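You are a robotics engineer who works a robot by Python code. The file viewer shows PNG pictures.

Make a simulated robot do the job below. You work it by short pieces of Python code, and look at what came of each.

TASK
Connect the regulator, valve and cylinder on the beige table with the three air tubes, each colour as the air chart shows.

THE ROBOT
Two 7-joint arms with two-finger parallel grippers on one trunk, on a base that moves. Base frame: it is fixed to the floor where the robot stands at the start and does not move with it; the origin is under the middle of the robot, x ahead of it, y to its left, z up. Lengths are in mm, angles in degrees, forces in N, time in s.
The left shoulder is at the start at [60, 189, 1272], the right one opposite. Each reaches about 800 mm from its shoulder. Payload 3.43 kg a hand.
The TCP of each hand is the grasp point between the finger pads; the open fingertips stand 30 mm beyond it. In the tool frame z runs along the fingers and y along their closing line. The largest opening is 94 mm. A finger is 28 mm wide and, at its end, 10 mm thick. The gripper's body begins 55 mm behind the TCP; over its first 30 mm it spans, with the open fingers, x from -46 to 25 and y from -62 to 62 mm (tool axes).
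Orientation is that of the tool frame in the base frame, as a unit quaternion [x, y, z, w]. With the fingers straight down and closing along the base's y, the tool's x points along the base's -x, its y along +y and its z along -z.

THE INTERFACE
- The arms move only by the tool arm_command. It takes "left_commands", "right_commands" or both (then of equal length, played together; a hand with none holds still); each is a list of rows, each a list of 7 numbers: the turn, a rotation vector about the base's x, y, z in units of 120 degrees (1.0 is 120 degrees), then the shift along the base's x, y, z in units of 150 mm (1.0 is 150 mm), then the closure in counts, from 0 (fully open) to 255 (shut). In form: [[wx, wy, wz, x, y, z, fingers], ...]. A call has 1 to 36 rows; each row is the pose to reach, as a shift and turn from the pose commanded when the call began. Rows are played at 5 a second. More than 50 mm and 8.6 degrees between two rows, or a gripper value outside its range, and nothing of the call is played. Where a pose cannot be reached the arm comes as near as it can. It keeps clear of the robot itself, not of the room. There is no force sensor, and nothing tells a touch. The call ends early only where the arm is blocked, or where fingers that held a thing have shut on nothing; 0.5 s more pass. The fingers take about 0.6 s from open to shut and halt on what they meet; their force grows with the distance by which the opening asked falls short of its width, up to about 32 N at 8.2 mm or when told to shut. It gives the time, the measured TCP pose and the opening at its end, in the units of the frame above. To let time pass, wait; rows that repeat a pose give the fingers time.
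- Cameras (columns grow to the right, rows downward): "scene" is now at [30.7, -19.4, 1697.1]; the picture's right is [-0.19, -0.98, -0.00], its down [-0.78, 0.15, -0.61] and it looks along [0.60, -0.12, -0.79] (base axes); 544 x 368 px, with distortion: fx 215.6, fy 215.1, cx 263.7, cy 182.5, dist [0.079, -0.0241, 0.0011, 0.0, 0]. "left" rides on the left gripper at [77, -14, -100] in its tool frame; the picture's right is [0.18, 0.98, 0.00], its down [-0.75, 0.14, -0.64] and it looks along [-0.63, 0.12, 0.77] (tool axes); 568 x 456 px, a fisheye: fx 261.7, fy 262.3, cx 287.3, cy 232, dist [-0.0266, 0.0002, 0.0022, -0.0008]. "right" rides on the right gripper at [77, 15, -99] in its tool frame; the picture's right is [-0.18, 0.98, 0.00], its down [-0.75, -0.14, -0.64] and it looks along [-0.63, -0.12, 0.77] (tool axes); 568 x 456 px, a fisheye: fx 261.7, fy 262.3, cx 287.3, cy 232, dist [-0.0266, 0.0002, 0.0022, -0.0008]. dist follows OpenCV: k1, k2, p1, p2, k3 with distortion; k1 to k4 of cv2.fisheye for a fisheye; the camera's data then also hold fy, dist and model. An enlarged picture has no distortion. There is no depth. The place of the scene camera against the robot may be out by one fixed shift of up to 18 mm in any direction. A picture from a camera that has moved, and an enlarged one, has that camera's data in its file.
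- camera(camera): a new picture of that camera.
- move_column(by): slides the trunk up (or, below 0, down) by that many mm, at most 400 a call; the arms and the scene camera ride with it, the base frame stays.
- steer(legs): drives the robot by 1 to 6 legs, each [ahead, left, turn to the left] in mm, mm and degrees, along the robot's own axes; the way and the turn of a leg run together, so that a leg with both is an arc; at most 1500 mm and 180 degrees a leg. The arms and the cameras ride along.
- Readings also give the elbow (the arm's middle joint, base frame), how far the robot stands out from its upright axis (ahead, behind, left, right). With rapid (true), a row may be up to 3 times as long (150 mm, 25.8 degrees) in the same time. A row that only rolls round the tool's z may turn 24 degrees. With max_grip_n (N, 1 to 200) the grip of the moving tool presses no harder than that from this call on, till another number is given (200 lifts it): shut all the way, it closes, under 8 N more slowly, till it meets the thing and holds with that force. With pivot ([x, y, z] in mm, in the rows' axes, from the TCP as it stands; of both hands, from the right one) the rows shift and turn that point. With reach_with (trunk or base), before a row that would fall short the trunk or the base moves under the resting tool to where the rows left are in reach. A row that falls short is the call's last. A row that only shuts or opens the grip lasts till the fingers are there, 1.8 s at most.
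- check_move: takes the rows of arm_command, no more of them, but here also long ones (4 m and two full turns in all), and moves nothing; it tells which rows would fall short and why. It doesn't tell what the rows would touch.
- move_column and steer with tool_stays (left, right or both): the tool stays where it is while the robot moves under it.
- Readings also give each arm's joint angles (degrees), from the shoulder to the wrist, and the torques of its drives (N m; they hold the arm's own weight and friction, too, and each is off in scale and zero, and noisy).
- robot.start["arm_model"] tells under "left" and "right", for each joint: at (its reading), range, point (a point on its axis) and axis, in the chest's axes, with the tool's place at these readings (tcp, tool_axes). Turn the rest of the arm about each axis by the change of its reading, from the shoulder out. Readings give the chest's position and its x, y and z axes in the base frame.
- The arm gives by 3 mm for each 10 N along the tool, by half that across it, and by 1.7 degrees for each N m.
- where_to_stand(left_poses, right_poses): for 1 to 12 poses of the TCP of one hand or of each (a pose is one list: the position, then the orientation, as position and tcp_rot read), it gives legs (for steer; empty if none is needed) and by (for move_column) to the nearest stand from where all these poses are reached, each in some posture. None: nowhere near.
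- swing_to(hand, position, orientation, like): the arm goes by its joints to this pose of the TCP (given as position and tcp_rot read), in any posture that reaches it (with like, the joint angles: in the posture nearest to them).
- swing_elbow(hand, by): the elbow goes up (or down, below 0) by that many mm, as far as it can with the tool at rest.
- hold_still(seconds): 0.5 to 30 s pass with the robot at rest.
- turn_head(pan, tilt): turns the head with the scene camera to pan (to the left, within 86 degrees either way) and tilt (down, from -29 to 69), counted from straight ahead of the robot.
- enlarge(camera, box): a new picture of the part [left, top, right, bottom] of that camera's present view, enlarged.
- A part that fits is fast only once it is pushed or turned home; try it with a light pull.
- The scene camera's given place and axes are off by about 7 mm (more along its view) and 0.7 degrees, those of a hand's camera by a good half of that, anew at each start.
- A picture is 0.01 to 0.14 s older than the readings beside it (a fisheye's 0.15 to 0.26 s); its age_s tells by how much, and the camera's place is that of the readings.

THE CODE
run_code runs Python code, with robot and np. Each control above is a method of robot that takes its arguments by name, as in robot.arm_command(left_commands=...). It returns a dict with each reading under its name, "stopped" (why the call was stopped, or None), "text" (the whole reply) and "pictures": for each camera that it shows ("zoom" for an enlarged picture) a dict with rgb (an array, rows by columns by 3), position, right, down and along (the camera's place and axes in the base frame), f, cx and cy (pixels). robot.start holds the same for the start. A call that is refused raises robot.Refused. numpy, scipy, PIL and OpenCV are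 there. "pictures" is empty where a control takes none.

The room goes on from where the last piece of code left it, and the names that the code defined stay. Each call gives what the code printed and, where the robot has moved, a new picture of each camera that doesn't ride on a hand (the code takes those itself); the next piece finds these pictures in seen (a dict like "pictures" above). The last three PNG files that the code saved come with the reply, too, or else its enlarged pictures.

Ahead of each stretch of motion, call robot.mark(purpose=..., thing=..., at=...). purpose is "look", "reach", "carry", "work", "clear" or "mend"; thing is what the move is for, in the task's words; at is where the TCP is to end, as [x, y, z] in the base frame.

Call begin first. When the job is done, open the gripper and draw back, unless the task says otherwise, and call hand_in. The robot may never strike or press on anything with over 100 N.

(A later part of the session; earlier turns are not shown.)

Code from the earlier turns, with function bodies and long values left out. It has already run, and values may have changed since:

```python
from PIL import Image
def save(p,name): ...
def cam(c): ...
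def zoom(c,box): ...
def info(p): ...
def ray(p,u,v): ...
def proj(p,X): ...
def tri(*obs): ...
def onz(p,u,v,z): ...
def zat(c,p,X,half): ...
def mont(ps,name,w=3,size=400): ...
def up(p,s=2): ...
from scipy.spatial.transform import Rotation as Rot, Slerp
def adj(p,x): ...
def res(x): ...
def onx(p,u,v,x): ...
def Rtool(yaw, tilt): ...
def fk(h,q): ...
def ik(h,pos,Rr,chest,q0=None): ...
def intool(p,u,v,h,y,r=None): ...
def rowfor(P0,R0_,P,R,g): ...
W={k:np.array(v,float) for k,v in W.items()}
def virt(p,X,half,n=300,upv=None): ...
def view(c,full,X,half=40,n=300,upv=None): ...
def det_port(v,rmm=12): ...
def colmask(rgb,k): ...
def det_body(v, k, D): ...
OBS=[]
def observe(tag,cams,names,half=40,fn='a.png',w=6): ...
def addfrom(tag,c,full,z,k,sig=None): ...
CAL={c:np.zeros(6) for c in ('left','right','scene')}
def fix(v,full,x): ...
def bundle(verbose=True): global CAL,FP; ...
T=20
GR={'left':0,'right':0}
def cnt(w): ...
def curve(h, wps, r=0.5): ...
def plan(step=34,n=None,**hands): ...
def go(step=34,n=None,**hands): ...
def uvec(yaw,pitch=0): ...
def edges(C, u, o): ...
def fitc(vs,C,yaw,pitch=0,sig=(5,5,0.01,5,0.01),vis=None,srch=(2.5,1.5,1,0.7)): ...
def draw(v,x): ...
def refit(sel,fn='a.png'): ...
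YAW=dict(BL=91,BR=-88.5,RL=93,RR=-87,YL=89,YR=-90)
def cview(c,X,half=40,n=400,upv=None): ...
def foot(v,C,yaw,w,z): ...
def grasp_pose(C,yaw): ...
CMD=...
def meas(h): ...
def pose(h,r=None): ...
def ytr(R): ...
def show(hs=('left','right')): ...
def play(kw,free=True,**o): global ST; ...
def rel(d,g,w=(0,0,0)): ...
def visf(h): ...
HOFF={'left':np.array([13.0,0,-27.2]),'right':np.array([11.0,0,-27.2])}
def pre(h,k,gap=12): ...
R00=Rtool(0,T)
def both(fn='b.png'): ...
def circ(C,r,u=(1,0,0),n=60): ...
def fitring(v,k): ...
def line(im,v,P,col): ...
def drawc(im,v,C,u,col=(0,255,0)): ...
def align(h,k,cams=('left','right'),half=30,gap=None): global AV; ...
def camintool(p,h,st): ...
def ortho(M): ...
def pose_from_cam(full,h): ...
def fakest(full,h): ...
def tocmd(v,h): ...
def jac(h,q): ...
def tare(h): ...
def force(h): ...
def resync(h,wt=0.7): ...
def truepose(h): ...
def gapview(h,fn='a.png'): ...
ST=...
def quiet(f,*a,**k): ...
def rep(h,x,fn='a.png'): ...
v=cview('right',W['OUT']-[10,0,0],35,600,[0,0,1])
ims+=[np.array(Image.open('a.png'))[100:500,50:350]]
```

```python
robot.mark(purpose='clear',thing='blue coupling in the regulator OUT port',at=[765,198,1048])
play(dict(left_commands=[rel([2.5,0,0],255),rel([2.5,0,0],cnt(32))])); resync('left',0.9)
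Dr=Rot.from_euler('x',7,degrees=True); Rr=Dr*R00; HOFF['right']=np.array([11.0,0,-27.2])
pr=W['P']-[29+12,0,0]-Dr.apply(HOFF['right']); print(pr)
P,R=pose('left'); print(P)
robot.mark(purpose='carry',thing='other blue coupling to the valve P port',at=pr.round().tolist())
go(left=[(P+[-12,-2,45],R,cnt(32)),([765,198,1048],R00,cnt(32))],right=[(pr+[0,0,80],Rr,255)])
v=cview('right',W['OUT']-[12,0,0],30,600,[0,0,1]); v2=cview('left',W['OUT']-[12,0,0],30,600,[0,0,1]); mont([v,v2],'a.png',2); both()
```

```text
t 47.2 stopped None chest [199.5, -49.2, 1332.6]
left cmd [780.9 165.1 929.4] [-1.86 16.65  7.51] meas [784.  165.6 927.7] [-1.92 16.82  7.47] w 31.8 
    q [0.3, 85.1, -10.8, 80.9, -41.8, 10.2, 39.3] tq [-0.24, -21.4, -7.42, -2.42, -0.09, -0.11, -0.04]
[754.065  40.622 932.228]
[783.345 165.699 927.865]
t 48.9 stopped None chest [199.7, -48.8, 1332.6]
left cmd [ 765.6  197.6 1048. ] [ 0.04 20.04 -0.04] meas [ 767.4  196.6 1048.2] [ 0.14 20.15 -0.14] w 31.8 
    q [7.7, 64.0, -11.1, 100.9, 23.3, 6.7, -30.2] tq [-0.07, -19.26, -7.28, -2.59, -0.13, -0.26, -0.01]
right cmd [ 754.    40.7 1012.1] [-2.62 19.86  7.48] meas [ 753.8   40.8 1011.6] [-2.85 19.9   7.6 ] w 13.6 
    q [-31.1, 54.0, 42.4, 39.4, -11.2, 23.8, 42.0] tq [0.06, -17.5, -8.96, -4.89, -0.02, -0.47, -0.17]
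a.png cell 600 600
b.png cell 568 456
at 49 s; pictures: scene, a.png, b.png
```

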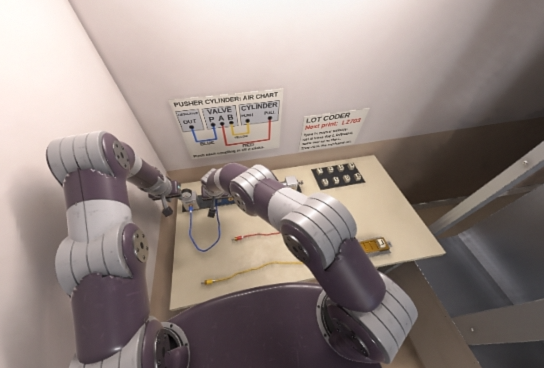

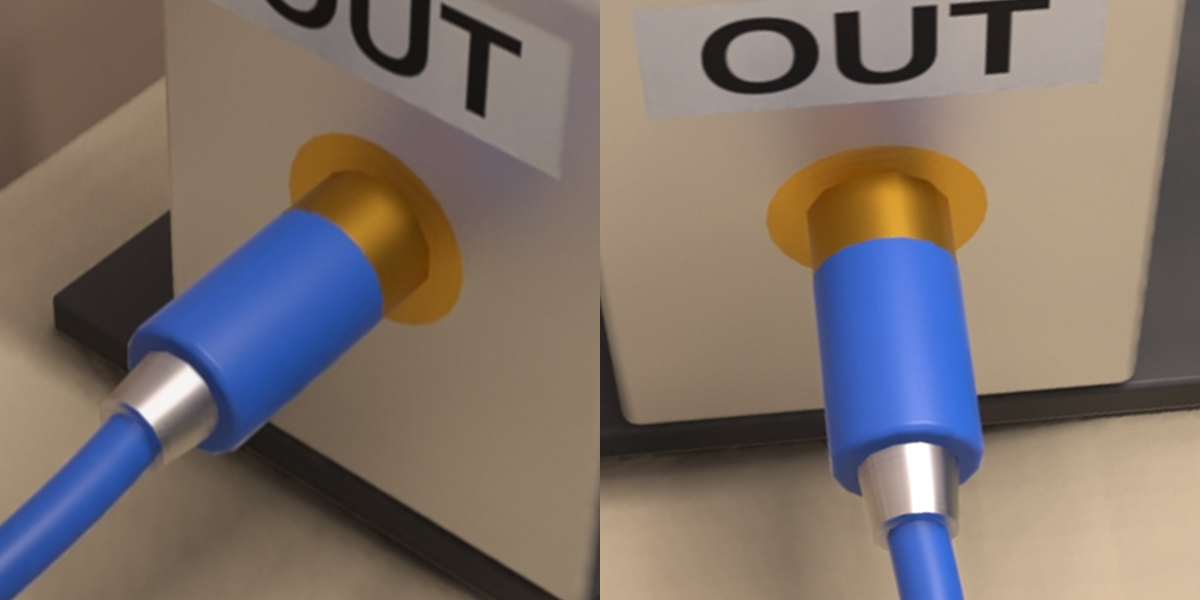

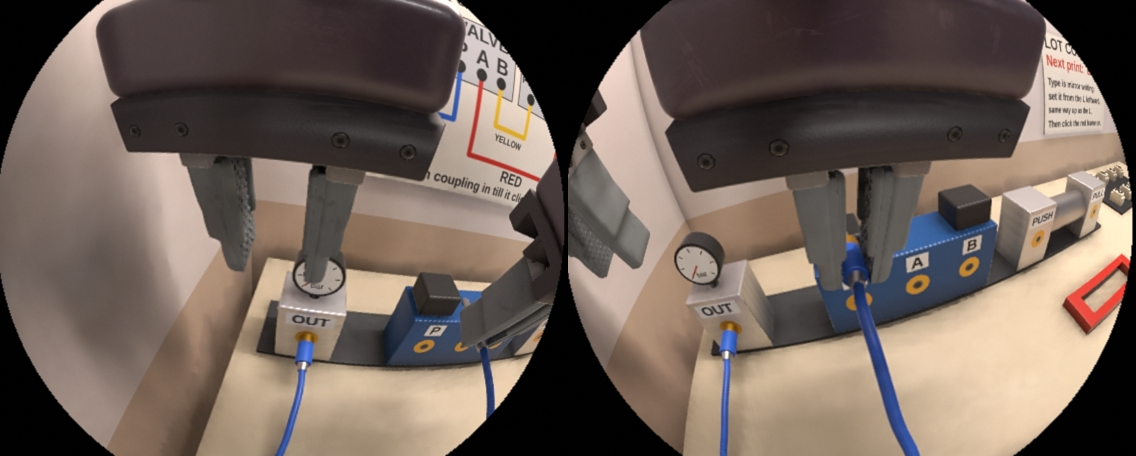

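```python
def seat(k,cams,fn='c.png'):
    ims=[]
    for c in cams:
        v=cview(c,W[k]-[8,0,0],22,500,[0,0,1])
        if v is None: continue
        im=np.clip(v['rgb']*1.25,0,255).astype(np.uint8)
        try:
            off,sc=fitring(v,k); Pk=W[k]+[0,*off]
            line(im,v,circ(Pk,11.3),(255,0,255)); line(im,v,circ(Pk,7.4),(0,255,0)); line(im,v,circ(Pk-[8.2,0,0],7.4),(0,255,0))
        except Exception as e: print(k,c,'no ring')
        ims.append(im)
    if fn: mont(ims,fn,len(ims))
    return ims
seat('OUT',['left','right'])
ST=robot.move_column(by=-80); print(ST['stopped'],ST['chest position'])
for h in GR: CMD[h][0]=CMD[h][0]+[0,0,-80]; resync(h,0.5)
show(); align('right','P',cams=('right','left'))
```

```text
c.png cell 500 500
None [199.0, -48.8, 1252.4]
left cmd [765.8 197.9 968.5] [ 0.08 20.08 -0.08] meas [765.6 198.2 968. ] [ 0.14 20.15 -0.14] w 31.8 
    q [7.7, 63.8, -11.0, 101.0, 23.4, 6.6, -30.3] tq [-0.29, -19.2, -7.11, -2.75, -0.08, -0.29, -0.02]
right cmd [754.2  40.8 932.3] [-2.7  19.87  7.48] meas [753.6  41.  932.5] [-2.83 19.9   7.48] w 13.6 
    q [-31.1, 54.0, 42.5, 39.2, -11.2, 24.0, 41.9] tq [0.17, -16.71, -9.08, -5.32, -0.05, -0.59, -0.17]
nominal tip - port [-11.857   0.08    0.058]
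right port offset y,z [0.4 0.4] 162
left port offset y,z [ 0.7 -0.7] 468
a.png cell 640 640
at 51 s; pictures: scene, c.png, a.png
```

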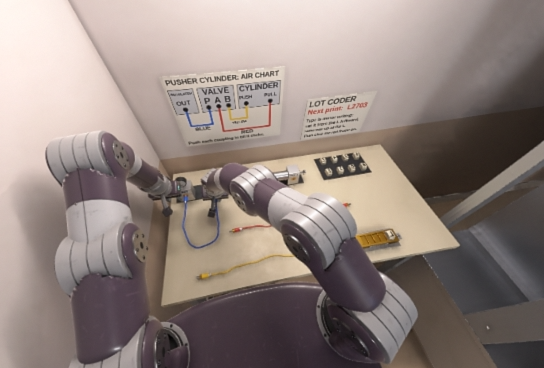

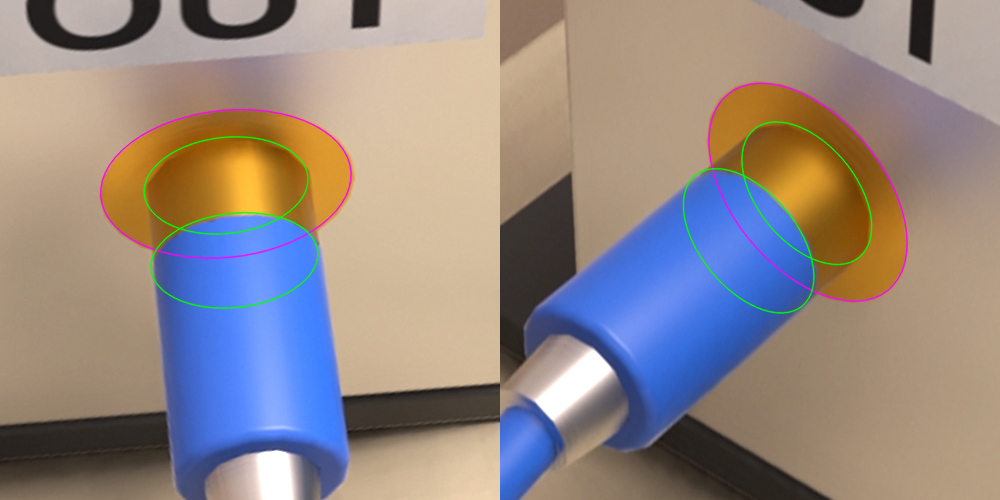

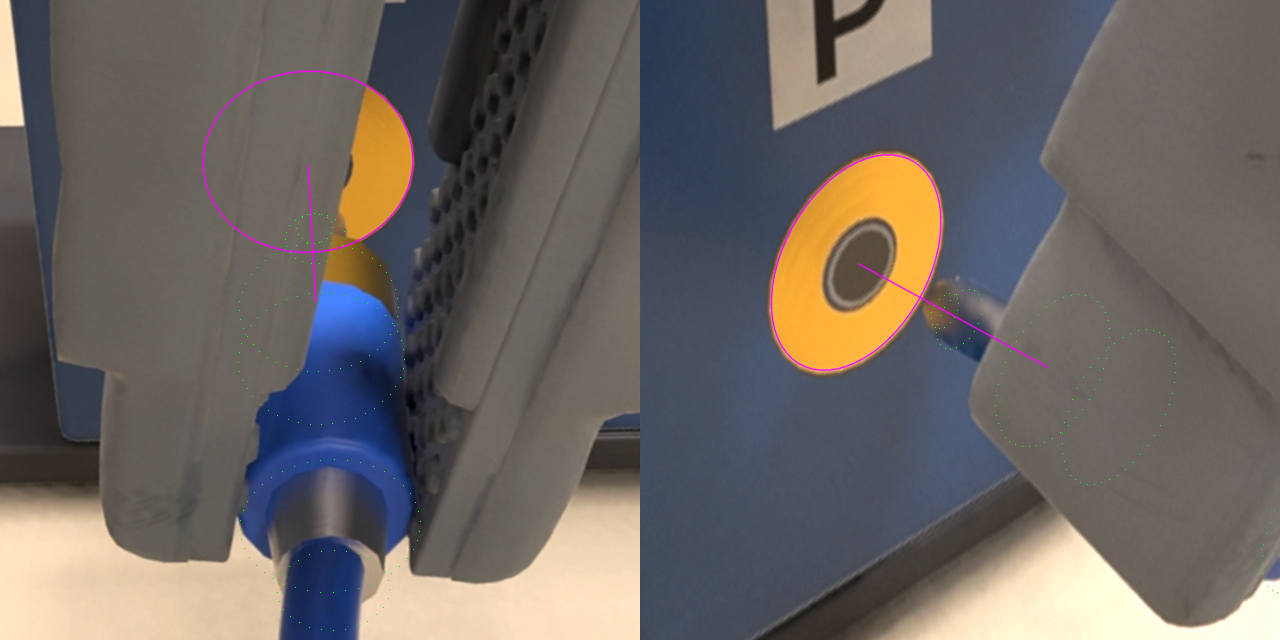

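```python
def push(h,gap,dy,dz,over=13):
    tare(h); L=gap+14+over; n=int(np.ceil(L/4.5))+1; xs=np.r_[np.linspace(2.5,L-1.5,n-1),L]
    kw={h+'_commands':[rel([x,dy*min(1,x/6),dz*min(1,x/6)],255) for x in xs]}
    c=robot.check_move(**kw)['text']
    if 'every row' not in c: print(c); return
    quiet(play,kw,free=False); return rep(h,L)
def pull(h,d):
    quiet(play,{h+'_commands':[rel([-d*s,0,0],255) for s in (0.25,0.65,0.9,1)]},free=False); return rep(h,-d,'b.png')
HOFF['right']=np.array([13.0,0,-27.2])
robot.mark(purpose='work',thing='push the blue coupling into the valve P port',at=[778,41,932])
push('right',9.5,0.2,0.2)
```

```text
36.5 F 19.8 gap 0.5 lag [-10.7  -0.2   1.1] pos [780.   40.8 933.6] ytr [-2.29 18.66  7.13] dt [ 8.4 -6.9 -7.2 -7.2 -1.4 -3.8  0. ] q 33.2 [-6.4, 30.9] chest [194.2, -48.2, 1253.4] None
at 53 s; pictures: scene, a.png
```

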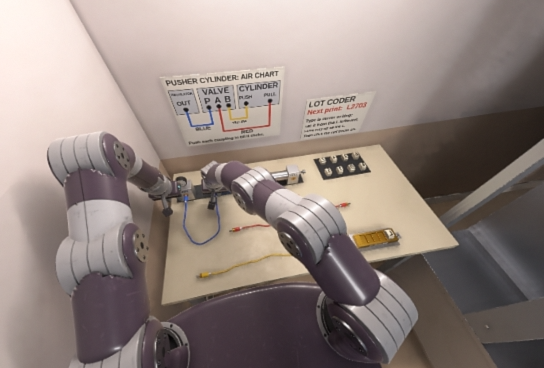

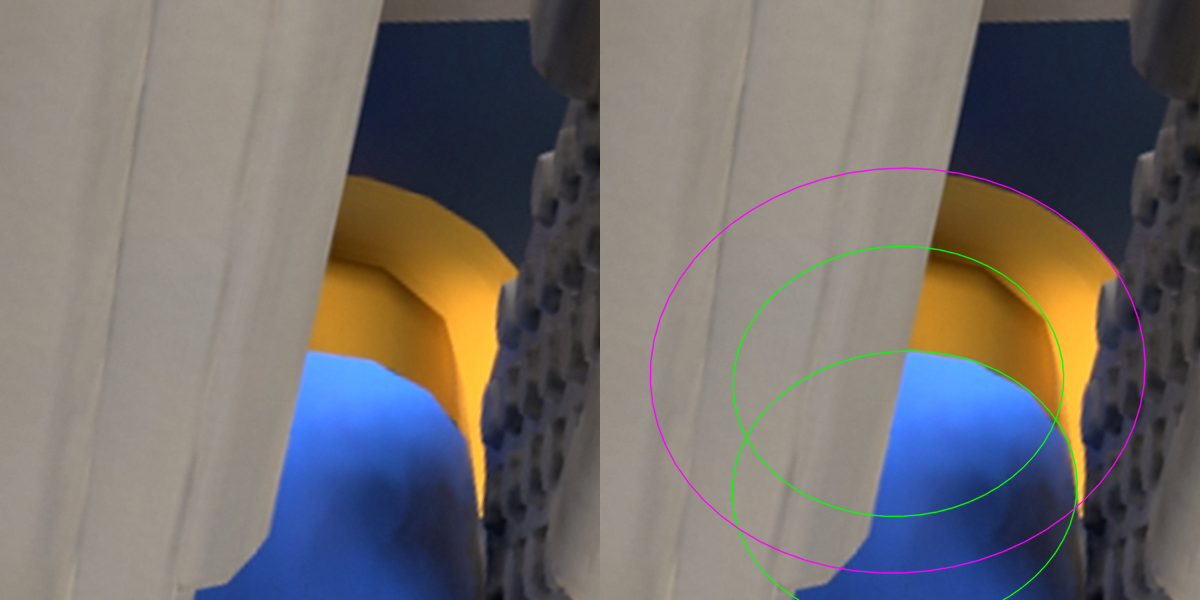

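```python
robot.mark(purpose='work',thing='light pull on the blue coupling in P',at=[779,41,932])
pull('right',13.5)
ims=[]
for k in ('RL','RR'):
    v=cview('scene',W[k],40,400); x=fitc([v],W[k],YAW[k]); print(k,x,W[k]); ims.append(draw(v,x))
ims.append(cview('scene',np.array([660,30,870.]),200,400)['rgb'])
mont(ims,'a.png',3)
```

```text
-13.5 F -1.0 gap 0.65 lag [ 2.1 -0.4 -0.7] pos [779.3  40.6 931.8] ytr [-2.74 19.73  7.45] dt [-2.2 -2.2 -0.2  0.4  0.4  0.3 -0.1] q 36.3 [-8.7, 27.8] chest [199.3, -49.1, 1252.6] None
RL [625.324 -21.901 867.706  93.379   0.   ] [625.922 -21.512 867.706]
RR [ 652.944 -490.223  867.665  -86.528   -0.   ] [ 653.65  -489.969  867.665]
a.png cell 400 400
at 54 s; pictures: scene, b.png, a.png
```

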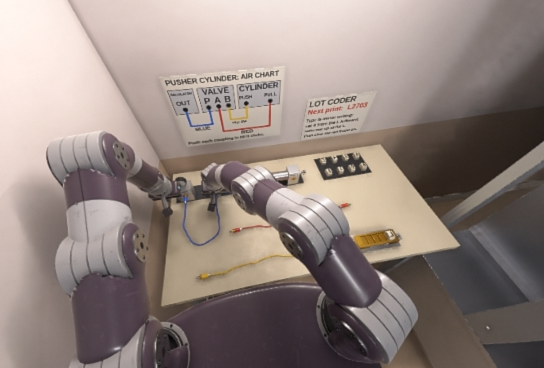

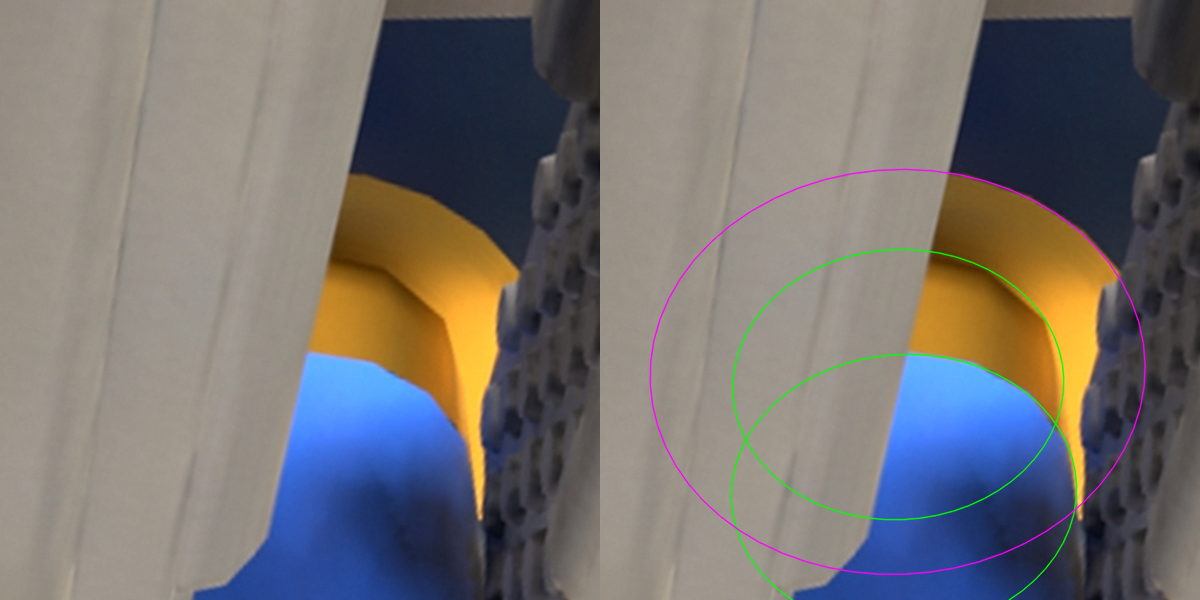

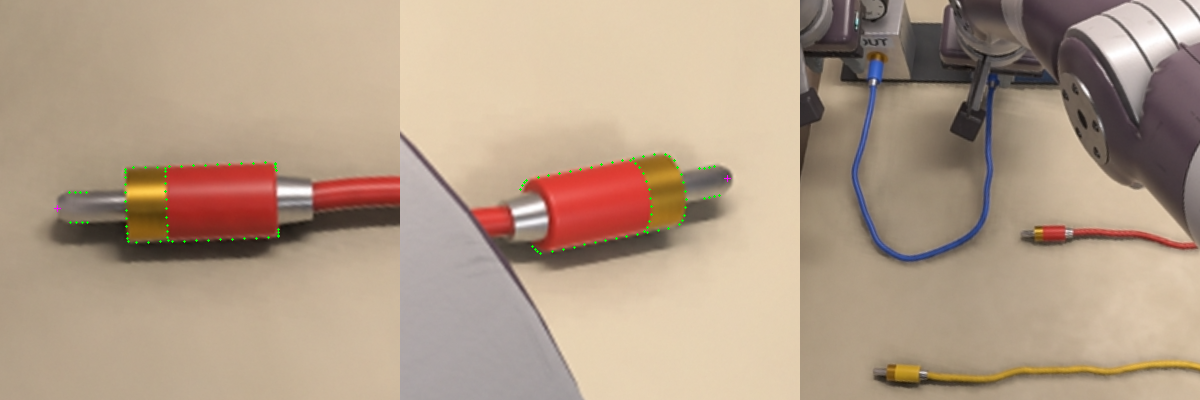

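```python
robot.mark(purpose='clear',thing='blue coupling in the valve P port',at=[765,35,995])
play(dict(right_commands=[rel([0,0,0],cnt(32))])); resync('right',0.5)
def grasp_pose(C,yaw):
    u=uvec(yaw); R=Rtool(yaw,T)
    return np.array(C)-2.5*u+[0,0,-1.2]-R.apply([0,0,30]),R
pl,Rl=grasp_pose(W['RL'],93.3); pr,Rr=grasp_pose(W['RR'],-86.3); print(pl,pr)
P,R=pose('right'); PL,RL_=pose('left')
robot.mark(purpose='reach',thing='both couplings of the red air tube',at=pl.round().tolist())
ok=go(step=36,left=[(PL+[-45,-5,40],Rtool(8,T),cnt(32)),(pl+[0,0,110],Rl,cnt(32)),(pl,Rl,cnt(32))],right=[(P+[-20,-5,75],R,cnt(32)),(pr+[0,0,110],Rr,cnt(32)),(pr,Rr,cnt(32))])
def atgrasp(ks):
    ims=[]
    for h,k in ks:
        resync(h,0.4); v=tocmd(cview(h,W[k],35,500,[0,0,1]),h); x=fitc([v],W[k],YAW[k]); P,R=pose(h); HOFF[h]=(R*R00.inv()).inv().apply(x[:3]-P); print(h,x,HOFF[h]); ims.append(draw(v,x))
    mont(ims,'a.png',2)
if ok: atgrasp((('left','RL'),('right','RR'))); seat('P',['left','scene'])
```

```text
t 54.6 stopped None chest [199.0, -49.3, 1253.8]
right cmd [777.3  41.  932.4] [-2.58 19.83  7.45] meas [777.5  41.1 932.3] [-2.22 19.72  7.37] w 31.8 
    q [-29.8, 60.2, 36.4, 35.1, -8.5, 27.8, 37.5] tq [0.1, -18.12, -8.63, -4.83, -0.06, -0.56, -0.13]
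[626.657 -34.251 894.697] [ 652.826 -477.235  894.656]
t 60.7 stopped None chest [198.3, -52.4, 1242.2]
left cmd [626.9 -34.5 894.9] [93.25 20.03  0.05] meas [627.5 -35.4 895.6] [93.09 20.13  0.19] w 31.8 
    q [-32.9, 63.0, 11.9, 81.4, -26.1, 38.6, 148.8] tq [-0.27, -19.23, -7.13, -1.87, -0.21, 0.29, -0.03]
right cmd [ 652.4 -477.4  895. ] [-86.36  20.01   0.01] meas [ 651.3 -477.8  895.9] [-86.55  20.05   0.05] w 31.8 
    q [23.1, 39.2, 63.4, 44.4, -39.0, 29.2, 97.1] tq [0.19, -13.68, -7.86, -4.01, -0.12, -0.04, -0.22]
left [626.675 -21.388 867.705  93.537  -0.   ] [ 13.538  -0.43  -27.302]
right [ 653.61  -488.584  867.665  -86.789   -0.   ] [ 11.235   0.636 -27.612]
a.png cell 500 500
P scene no ring
c.png cell 500 500
at 61 s; pictures: scene, a.png, c.png
```

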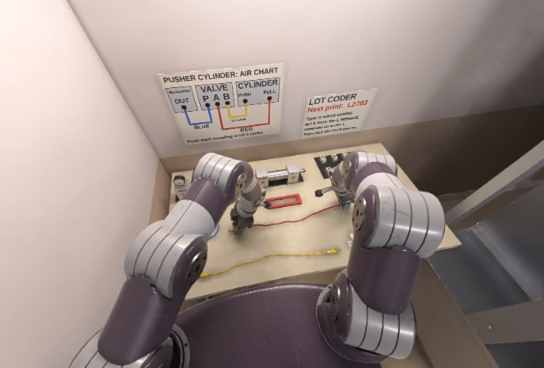

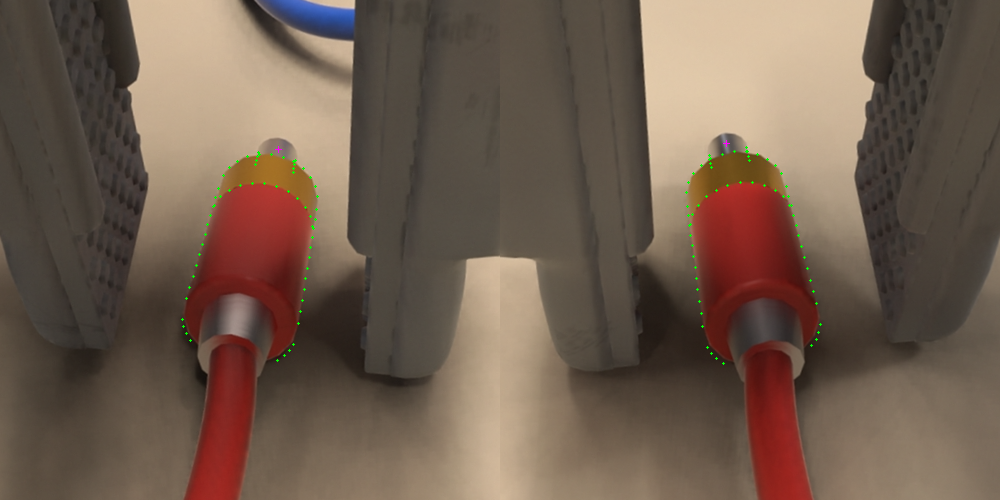

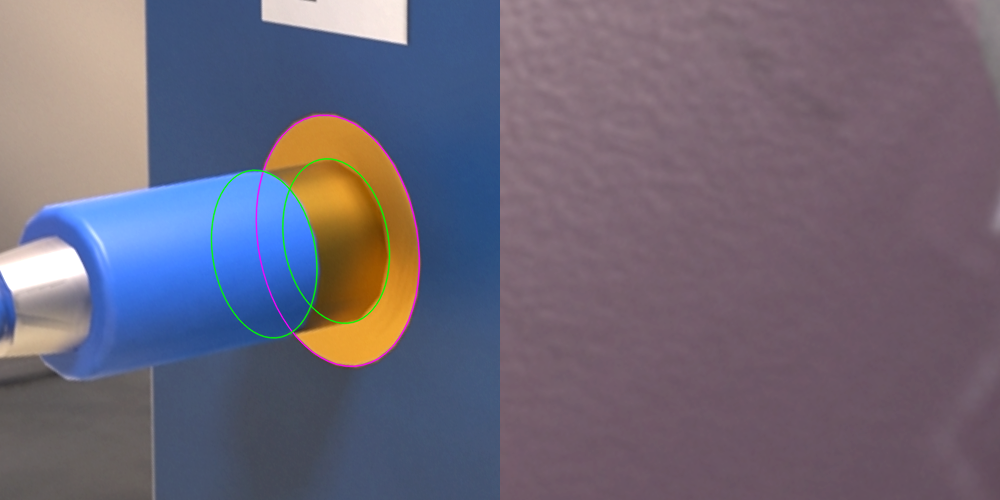

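```python
play(dict(left_commands=[rel([0,0,0],255)],right_commands=[rel([0,0,0],255)]),free=False)
HOFF['left']=np.array([13.2,0,-27.1]); HOFF['right']=np.array([12.2,0,-27.7])
def pre(h,k,roll=0,gap=11):
    D=Rot.from_euler('x',roll,degrees=True); return W[k]-[29+gap,0,0]-D.apply(HOFF[h]),D*R00
if all(12<ST[h+'_gripper_width']<16 for h in GR):
    pl,Rl=pre('left','A'); pr,Rr=pre('right','PULL',5); PL,RL_=pose('left'); PR,RR_=pose('right')
    robot.mark(purpose='carry',thing='red air tube to the valve A and cylinder PULL ports',at=pl.round().tolist())
    ok=go(left=[(PL+[3,-3,85],Rtool(88,T),255),(pl+[-15,0,50],Rl,255),(pl,Rl,255)],right=[(PR+[3,12,85],Rtool(-81,T),255),(pr+[-15,0,50],Rr,255),(pr,Rr,255)])
    resync('left',0.3);resync('right',0.3)
    align('right','PULL',cams=('right','left')); Image.open('a.png').save('b.png'); align('left','A')
```

```text
t 61.3 stopped None chest [198.3, -52.6, 1242.2]
left cmd [627.  -34.9 895. ] [93.19 20.03  0.07] meas [627.8 -35.3 895.8] [93.26 20.13  0.16] w 13.3 
    q [-32.9, 63.0, 11.9, 81.4, -26.1, 38.8, 148.7] tq [-0.08, -19.14, -6.97, -1.83, -0.3, 0.28, -0.02]
right cmd [ 652.3 -477.4  895.3] [-86.4   20.04   0.02] meas [ 652.1 -476.7  895.1] [-86.54  19.96  -0.03] w 13.3 
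    q [23.0, 39.5, 63.2, 44.3, -38.8, 29.3, 97.0] tq [0.39, -14.39, -7.71, -3.96, -0.15, -0.09, -0.21]
t 66.5 stopped None chest [198.7, -51.9, 1242.2]
left cmd [753.1 -11.  932.6] [ 0.04 19.92  0.08] meas [753.6 -11.1 933.4] [ 0.18 19.7   0.32] w 13.3 
    q [-19.3, 60.5, 5.7, 87.2, -41.8, 10.3, 59.9] tq [0.09, -19.57, -7.83, -2.5, -0.13, -0.24, -0.04]
right cmd [ 754.6 -308.2  932.9] [-1.87 19.9   5.39] meas [ 754.8 -309.1  933.1] [-2.03 19.85  5.59] w 13.3 
    q [11.1, 38.1, 52.2, 56.1, 30.6, 16.9, -38.2] tq [0.28, -15.19, -8.05, -4.34, 0.14, -0.34, -0.22]
nominal tip - port [-10.942  -0.483   0.124]
right port offset y,z [-1.8  0.2] 177
left port offset y,z [0.3 1.2] 250
a.png cell 640 640
nominal tip - port [-10.905   0.048   0.322]
left port offset y,z [-0.5  1.1] 151
right port offset y,z [-2.2 -0.4] 226
a.png cell 640 640
at 67 s; pictures: scene, b.png, a.png
```

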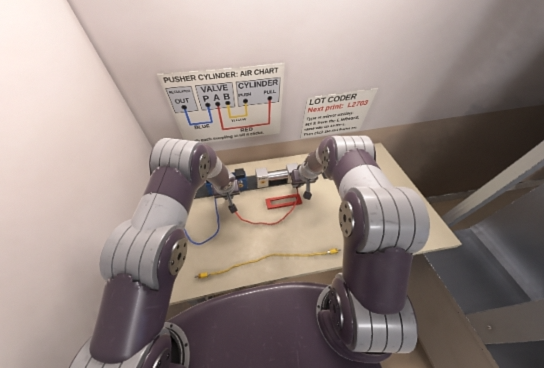

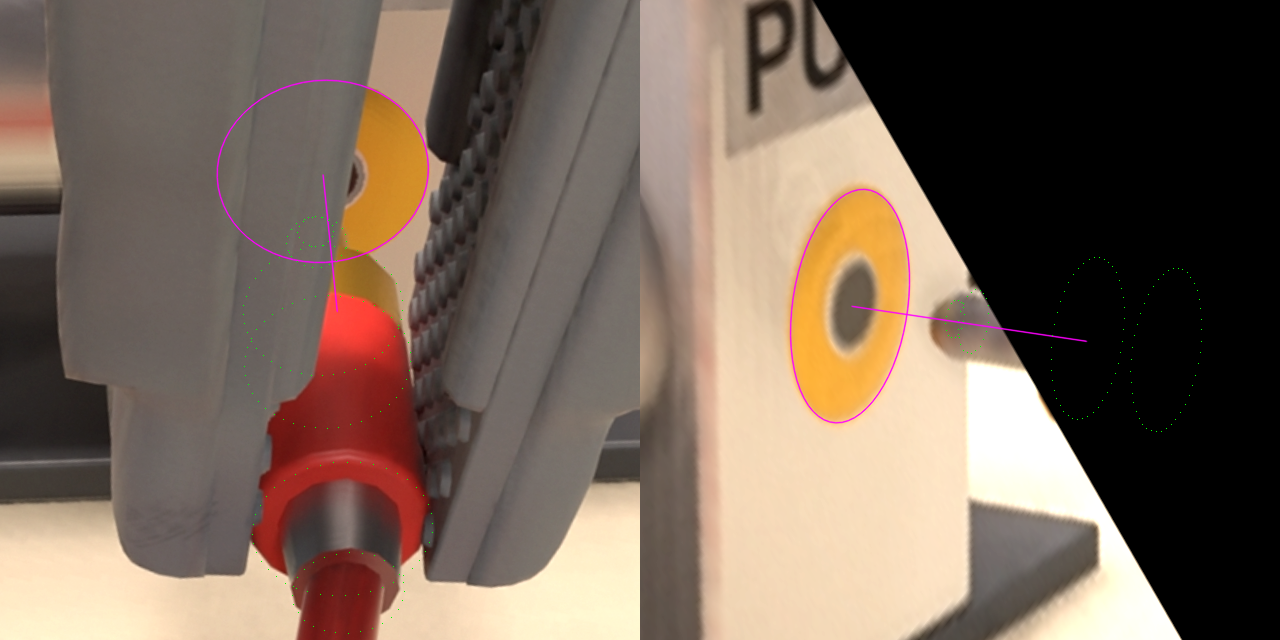

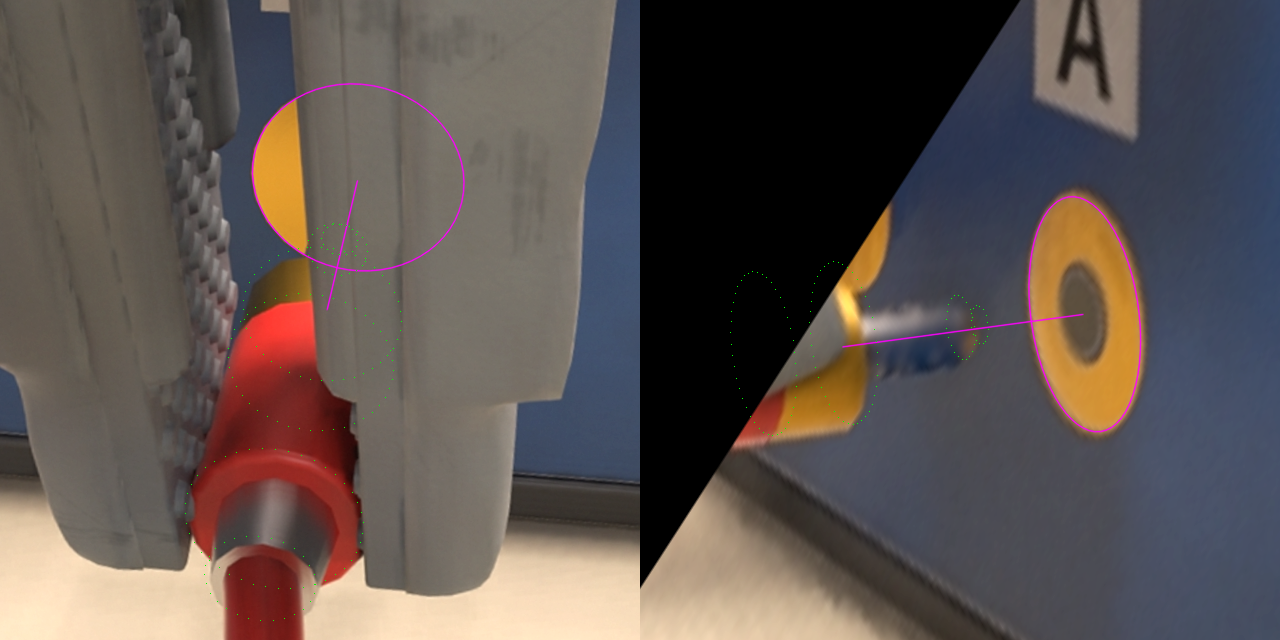

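```python
robot.mark(purpose='work',thing='push the red couplings into valve A and cylinder PULL',at=[779,-11,933])
tare('left');tare('right')
def prow(L,dy,dz,n=10): return [rel([x,dy*min(1,x/6),dz*min(1,x/6)],255) for x in np.r_[np.linspace(2.5,L-1.5,n-1),L]]
kw=dict(left_commands=prow(12+14+15,-0.6,0.85),right_commands=prow(9.7+14+13,-1.3,0.1))
c=robot.check_move(**kw)['text']; print(c)
if 'every row' in c:
    quiet(play,kw,free=False); rep('left',41,'a.png'); rep('right',36.7,'b.png')
```

```text
every row is in reach
41 F 13.4 gap 0.85 lag [-13.8   1.   -0.5] pos [780.3 -10.7 933.1] ytr [-0.12 18.62  0.71] dt [ 2.4 -8.4 -5.8 -5.8 -1.  -2.8 -0. ] q -2.3 [-21.0, 17.4] chest [191.3, -51.0, 1242.7] None
36.7 F 16.9 gap 0.8 lag [-11.    0.9  -0.7] pos [ 780.3 -308.8  932.4] ytr [-1.85 18.64  5.62] dt [-1.7 -6.4 -6.8 -7.   0.6 -3.2  0.1] q 42.3 [22.3, 22.3] chest [191.3, -51.0, 1242.7] None
at 69 s; pictures: scene, a.png, b.png
```

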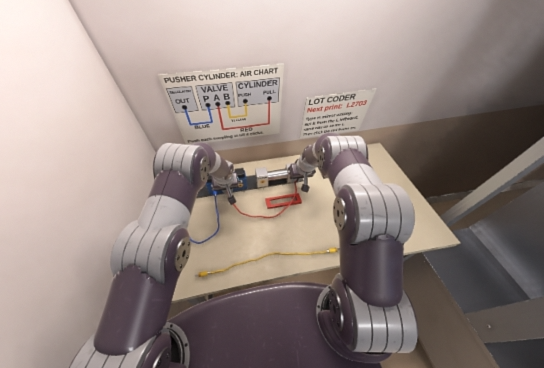

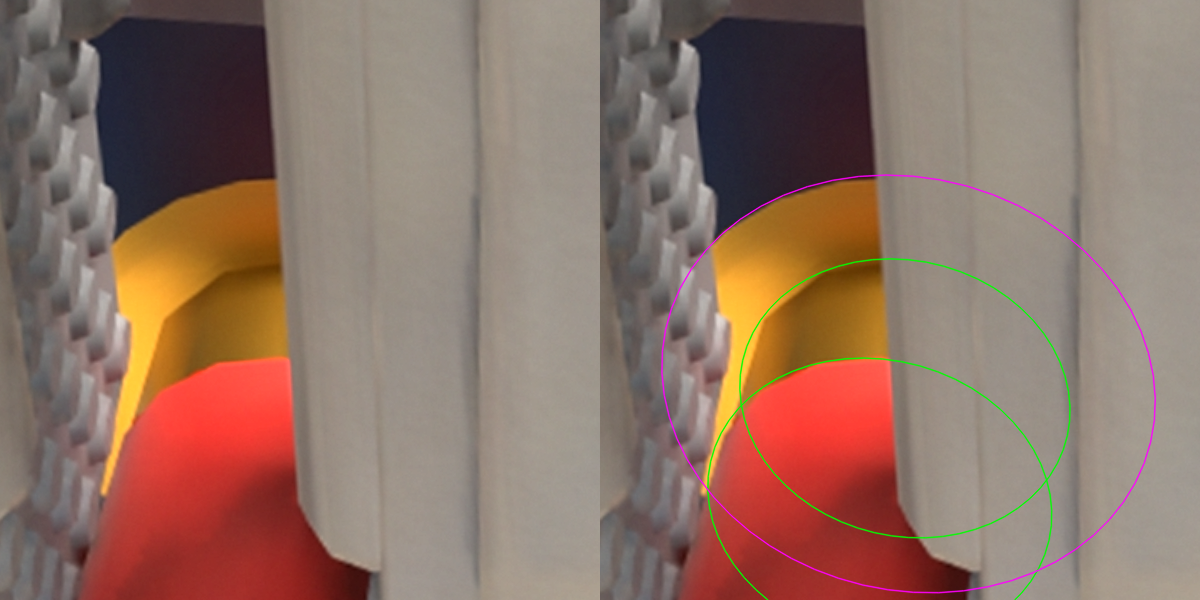

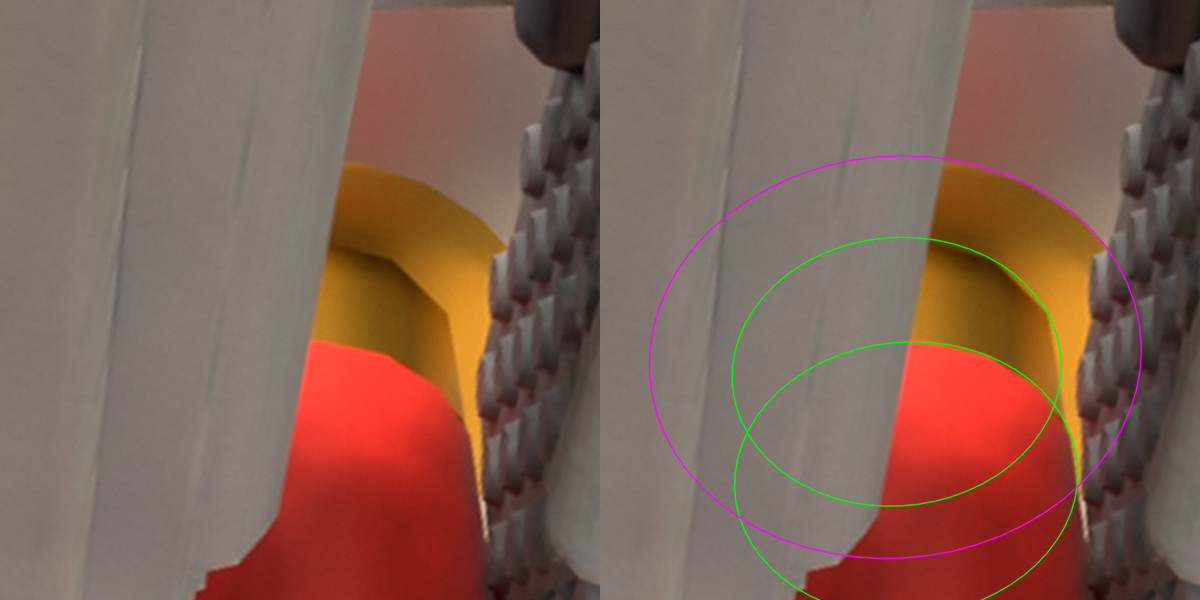

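```python
robot.mark(purpose='work',thing='light pull on both red couplings',at=[779,-11,933])
quiet(play,dict(left_commands=[rel([-17.8*s,0,0],255) for s in (0.25,0.65,0.9,1)],right_commands=[rel([-13.8*s,0,0],255) for s in (0.25,0.65,0.9,1)]),free=False)
rep('left',-17.8,'a.png'); rep('right',-13.8,'b.png')
ims=[np.array(Image.open(f))[100:500,100:500] for f in ('a.png','b.png')]
for k in ('YL','YR'):
    v=cview('scene',W[k],40,400); x=fitc([v],W[k],YAW[k]); print(k,x,W[k]); ims.append(draw(v,x))
mont(ims,'a.png',4); both()
```

```text
-17.8 F -2.9 gap 0.7 lag [ 2.9 -0.3 -1.5] pos [779.2 -12.  932.1] ytr [ 0.16 20.09  0.49] dt [-2.  -0.3  1.4  1.2  0.3  0.4 -0. ] q 0.4 [-30.1, 13.6] chest [200.7, -51.2, 1242.8] None
-13.8 F 0.2 gap 0.85 lag [ 2.2  1.1 -1. ] pos [ 779.7 -308.6  932.1] ytr [-1.83 19.72  5.51] dt [ 0.1 -0.7 -0.5 -0.1  0.  -0.3  0. ] q 46.0 [25.9, 19.6] chest [200.7, -51.2, 1242.8] None
YL [477.903 104.845 867.629  89.445   0.   ] [477.131 105.022 867.629]
YR [ 471.229 -364.018  867.723  -90.874   -0.   ] [ 470.605 -364.063  867.723]
a.png cell 400 400
b.png cell 568 456
at 70 s; pictures: scene, a.png, b.png
```

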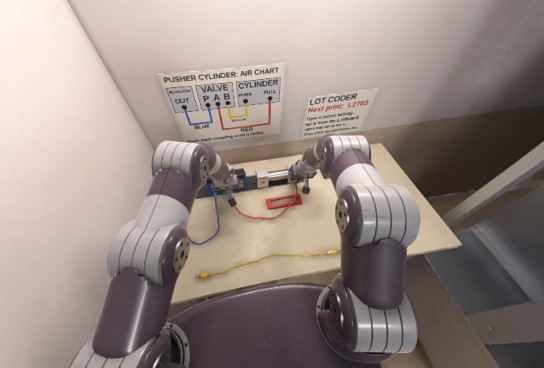

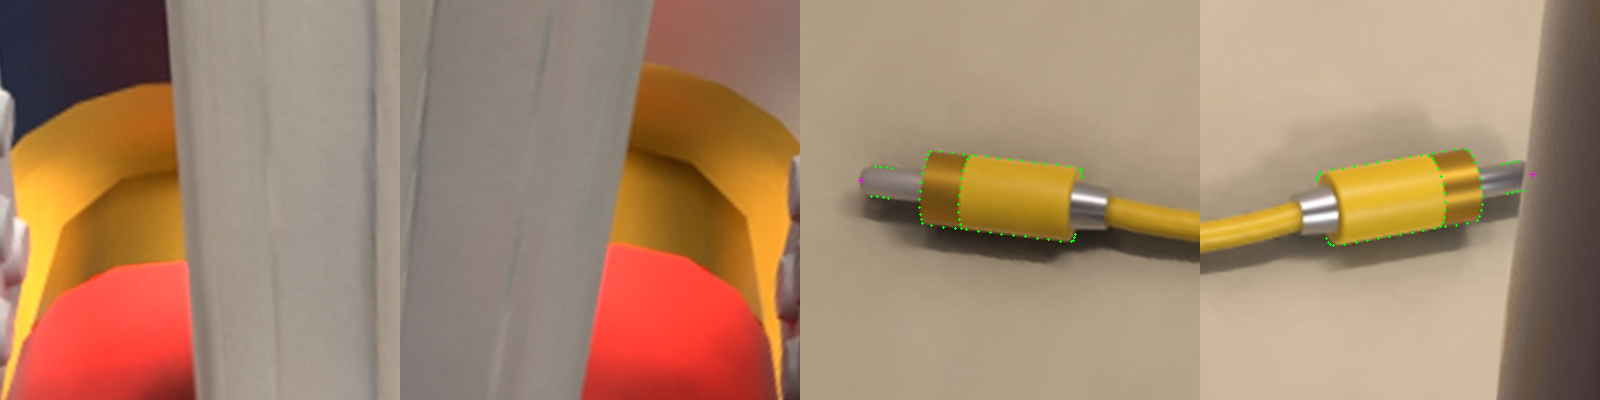

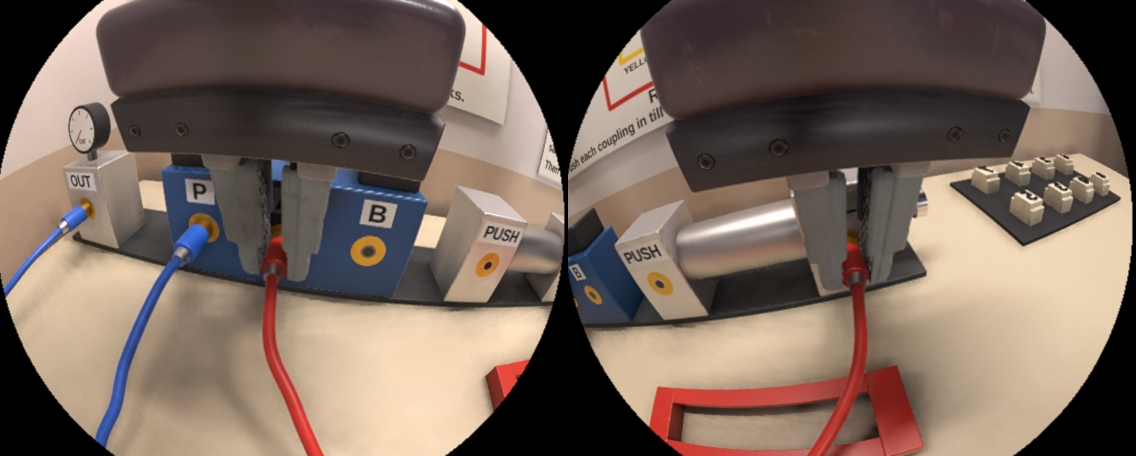

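```python
quiet(play,dict(right_commands=[rel([-2,0,0],255)]),free=False); F,g=rep('right',-2,'b.png')
if g<1.3:
    robot.mark(purpose='clear',thing='red couplings in A and PULL',at=[757,-11,1005])
    play(dict(left_commands=[rel([0,0,0],cnt(32))],right_commands=[rel([0,0,0],cnt(32))])); resync('left',0.5); resync('right',0.5)
    pl,Rl=grasp_pose(W['YL'],89.3); pr,Rr=grasp_pose(W['YR']+[0,0.5,0],-90.9); print(pl,pr)
    PL,RL_=pose('left'); PR,RR_=pose('right')
    robot.mark(purpose='reach',thing='both couplings of the yellow air tube',at=pl.round().tolist())
    ok=go(step=36,left=[(PL+[-20,0,75],RL_,cnt(32)),(pl+[10,0,90],Rl,cnt(32)),(pl,Rl,cnt(32))],right=[(PR+[-20,-4,75],RR_,cnt(32)),(pr+[10,0,90],Rr,cnt(32)),(pr,Rr,cnt(32))])
    if ok: atgrasp((('left','YL'),('right','YR'))); mont(sum([seat(k,['scene'],None) for k in ('OUT','P','A','PULL')],[]),'c.png',4)
```

```text
-2 F -5.1 gap 0.85 lag [ 4.1  0.4 -0.4] pos [ 779.6 -309.2  932.7] ytr [-1.84 20.1   5.49] dt [ 1.8  1.4  1.5  2.1 -0.5  0.7  0.2] q 46.8 [26.9, 19.1] chest [201.1, -51.0, 1242.7] None
t 71.0 stopped None chest [198.4, -51.3, 1242.4]
left cmd [776.1 -11.7 933.1] [ 0.02 19.89  0.07] meas [775.6 -11.8 931.7] [-0.08 19.92 -0.22] w 32.4 
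    q [-18.3, 65.5, 0.3, 83.7, -28.4, 12.7, 45.0] tq [-0.38, -21.19, -7.66, -2.67, -0.24, -0.32, -0.01]
right cmd [ 775.6 -309.4  932.9] [-1.9  19.93  5.43] meas [ 775.8 -308.6  932.2] [-1.9  20.08  5.46] w 32.3 
    q [10.9, 43.1, 47.1, 53.6, 27.2, 19.1, -34.5] tq [0.29, -15.88, -8.03, -3.97, 0.19, -0.41, -0.23]
[476.976  92.263 894.62 ] [ 470.806 -350.804  894.714]
t 75.4 stopped None chest [197.2, -51.7, 1241.6]
left cmd [476.9  92.1 894.7] [89.3  20.07  0.05] meas [476.6  91.5 895. ] [89.3  20.28  0.21] w 32.4 
    q [-27.9, 15.7, 75.1, 86.8, -56.7, 21.4, 173.6] tq [0.1, -10.96, -5.41, -0.6, -0.17, 0.26, 0.01]
right cmd [ 470.6 -350.8  894.5] [-90.89  19.97  -0.09] meas [ 469.8 -350.6  893.7] [-90.84  19.87  -0.35] w 32.3 
    q [10.7, 0.1, 93.9, 79.9, -82.6, 19.8, 161.7] tq [0.22, -7.45, -5.46, -1.23, 0.06, 0.25, -0.2]
left [479.354 100.545 867.629  88.921  -0.   ] [  8.617  -3.045 -27.36 ]
right [ 472.907 -359.44   867.723  -90.864   -0.   ] [  8.534   2.619 -26.899]
a.png cell 500 500
OUT scene no ring
c.png cell 500 500
at 75 s; pictures: scene, b.png, a.png, c.png
```

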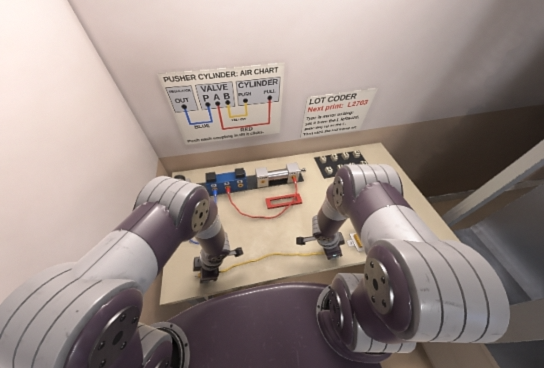

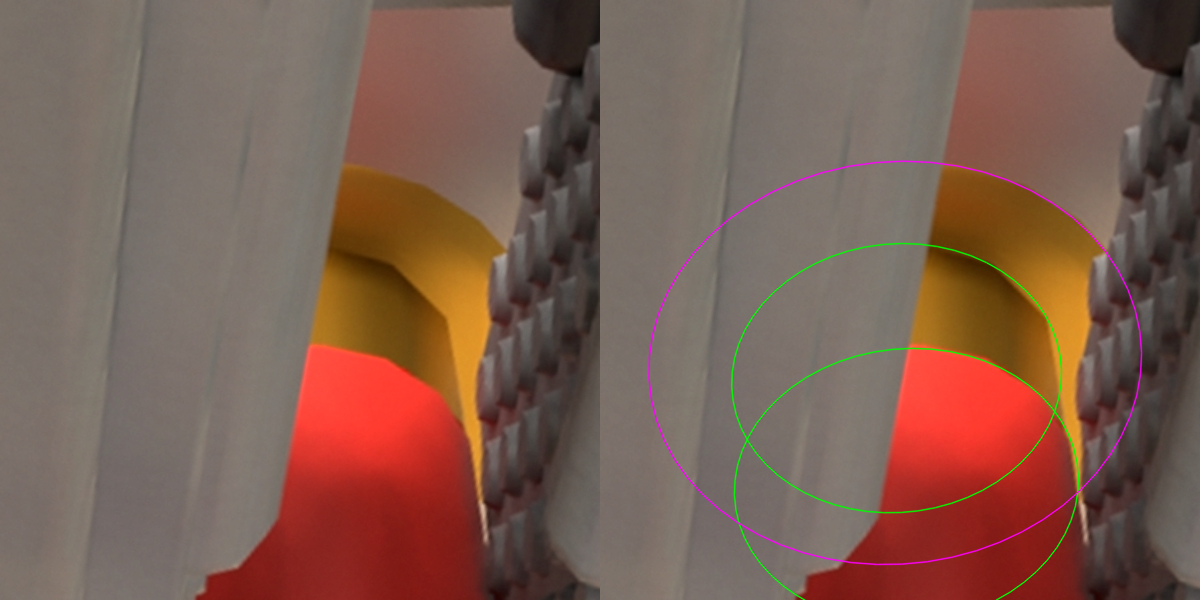

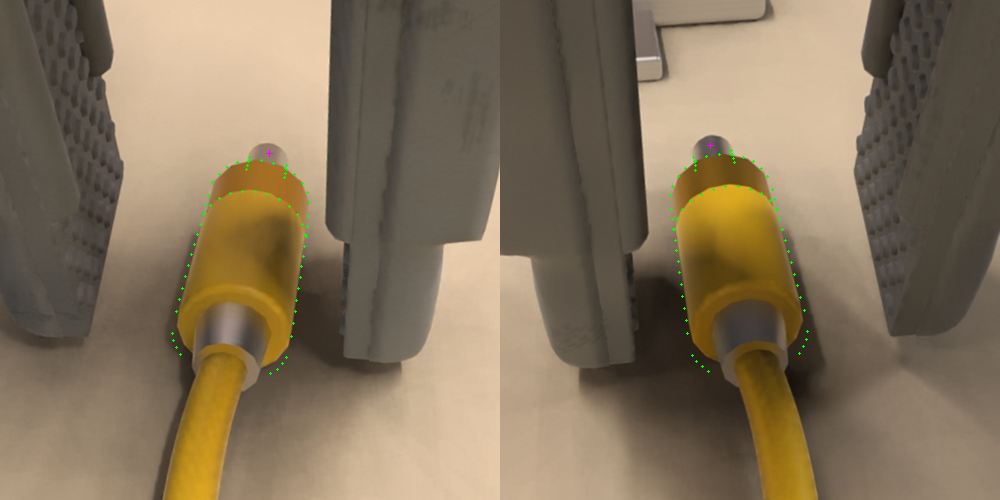

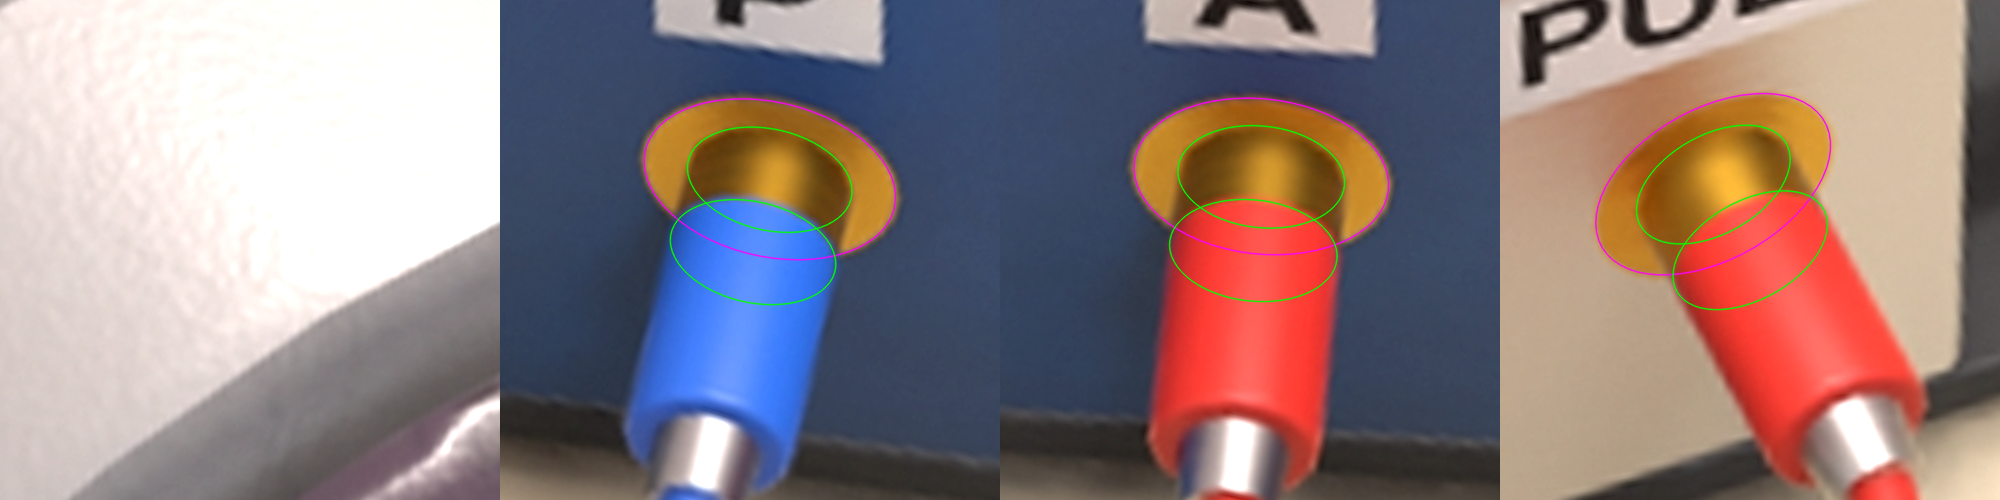

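```python
ims=[]
for h,k in (('left','YL'),('right','YR')):
    P,R=pose(h); v=tocmd(cview(h,W[k],30,600,[0,0,1]),h); x=fitc([v],W[k],YAW[k])
    d=x[:3]-v['position']; d/=np.linalg.norm(d)
    x=fitc([v],x[:3]+4*d,YAW[k],sig=(5,5,5,1,0.01),srch=(1,0.7,0.5,0.5)); print(h,x,(R*R00.inv()).inv().apply(x[:3]-P)); ims.append(draw(v,x))
for h,k in (('left','YL'),('right','YR')):
    P,R=pose(h); v=cview('scene',W[k],50,600); im=draw(v,np.r_[W[k],YAW[k],0])
    for sg in (1,-1): line(im,v,P+R.apply([[14,sg*26,10],[14,sg*26,30],[-14,sg*26,30],[-14,sg*26,10]]),(0,255,255))
    ims.append(im)
mont(ims,'a.png',2)
for h,k in (('left','OUT'),('left','P'),('right','PULL')):
    v=cview(h,W[k],25,400,[0,0,1])
    if v is not None:
        try: print(h,k,fitring(tocmd(v,h),k))
        except Exception as e: print(e)
for i in (52,55):
    o=OBS[i]; v=fix(o['v'],o['full'],CAL[o['cam']]); print(fitc([v],W[o['name']],YAW[o['name']],sig=(5,5,5,1,0.01)))
```

```text
left [478.86  106.188 864.101  89.138  -0.   ] [ 14.245  -2.493 -30.901]
right [ 472.123 -366.638  862.929  -90.688   -0.   ] [ 15.748   1.964 -31.689]
a.png cell 600 600
[660.107 123.762 863.722  90.214  -0.   ]
[ 660.686 -351.613  865.818  -90.027   -0.   ]
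at 75 s; pictures: a.png
```

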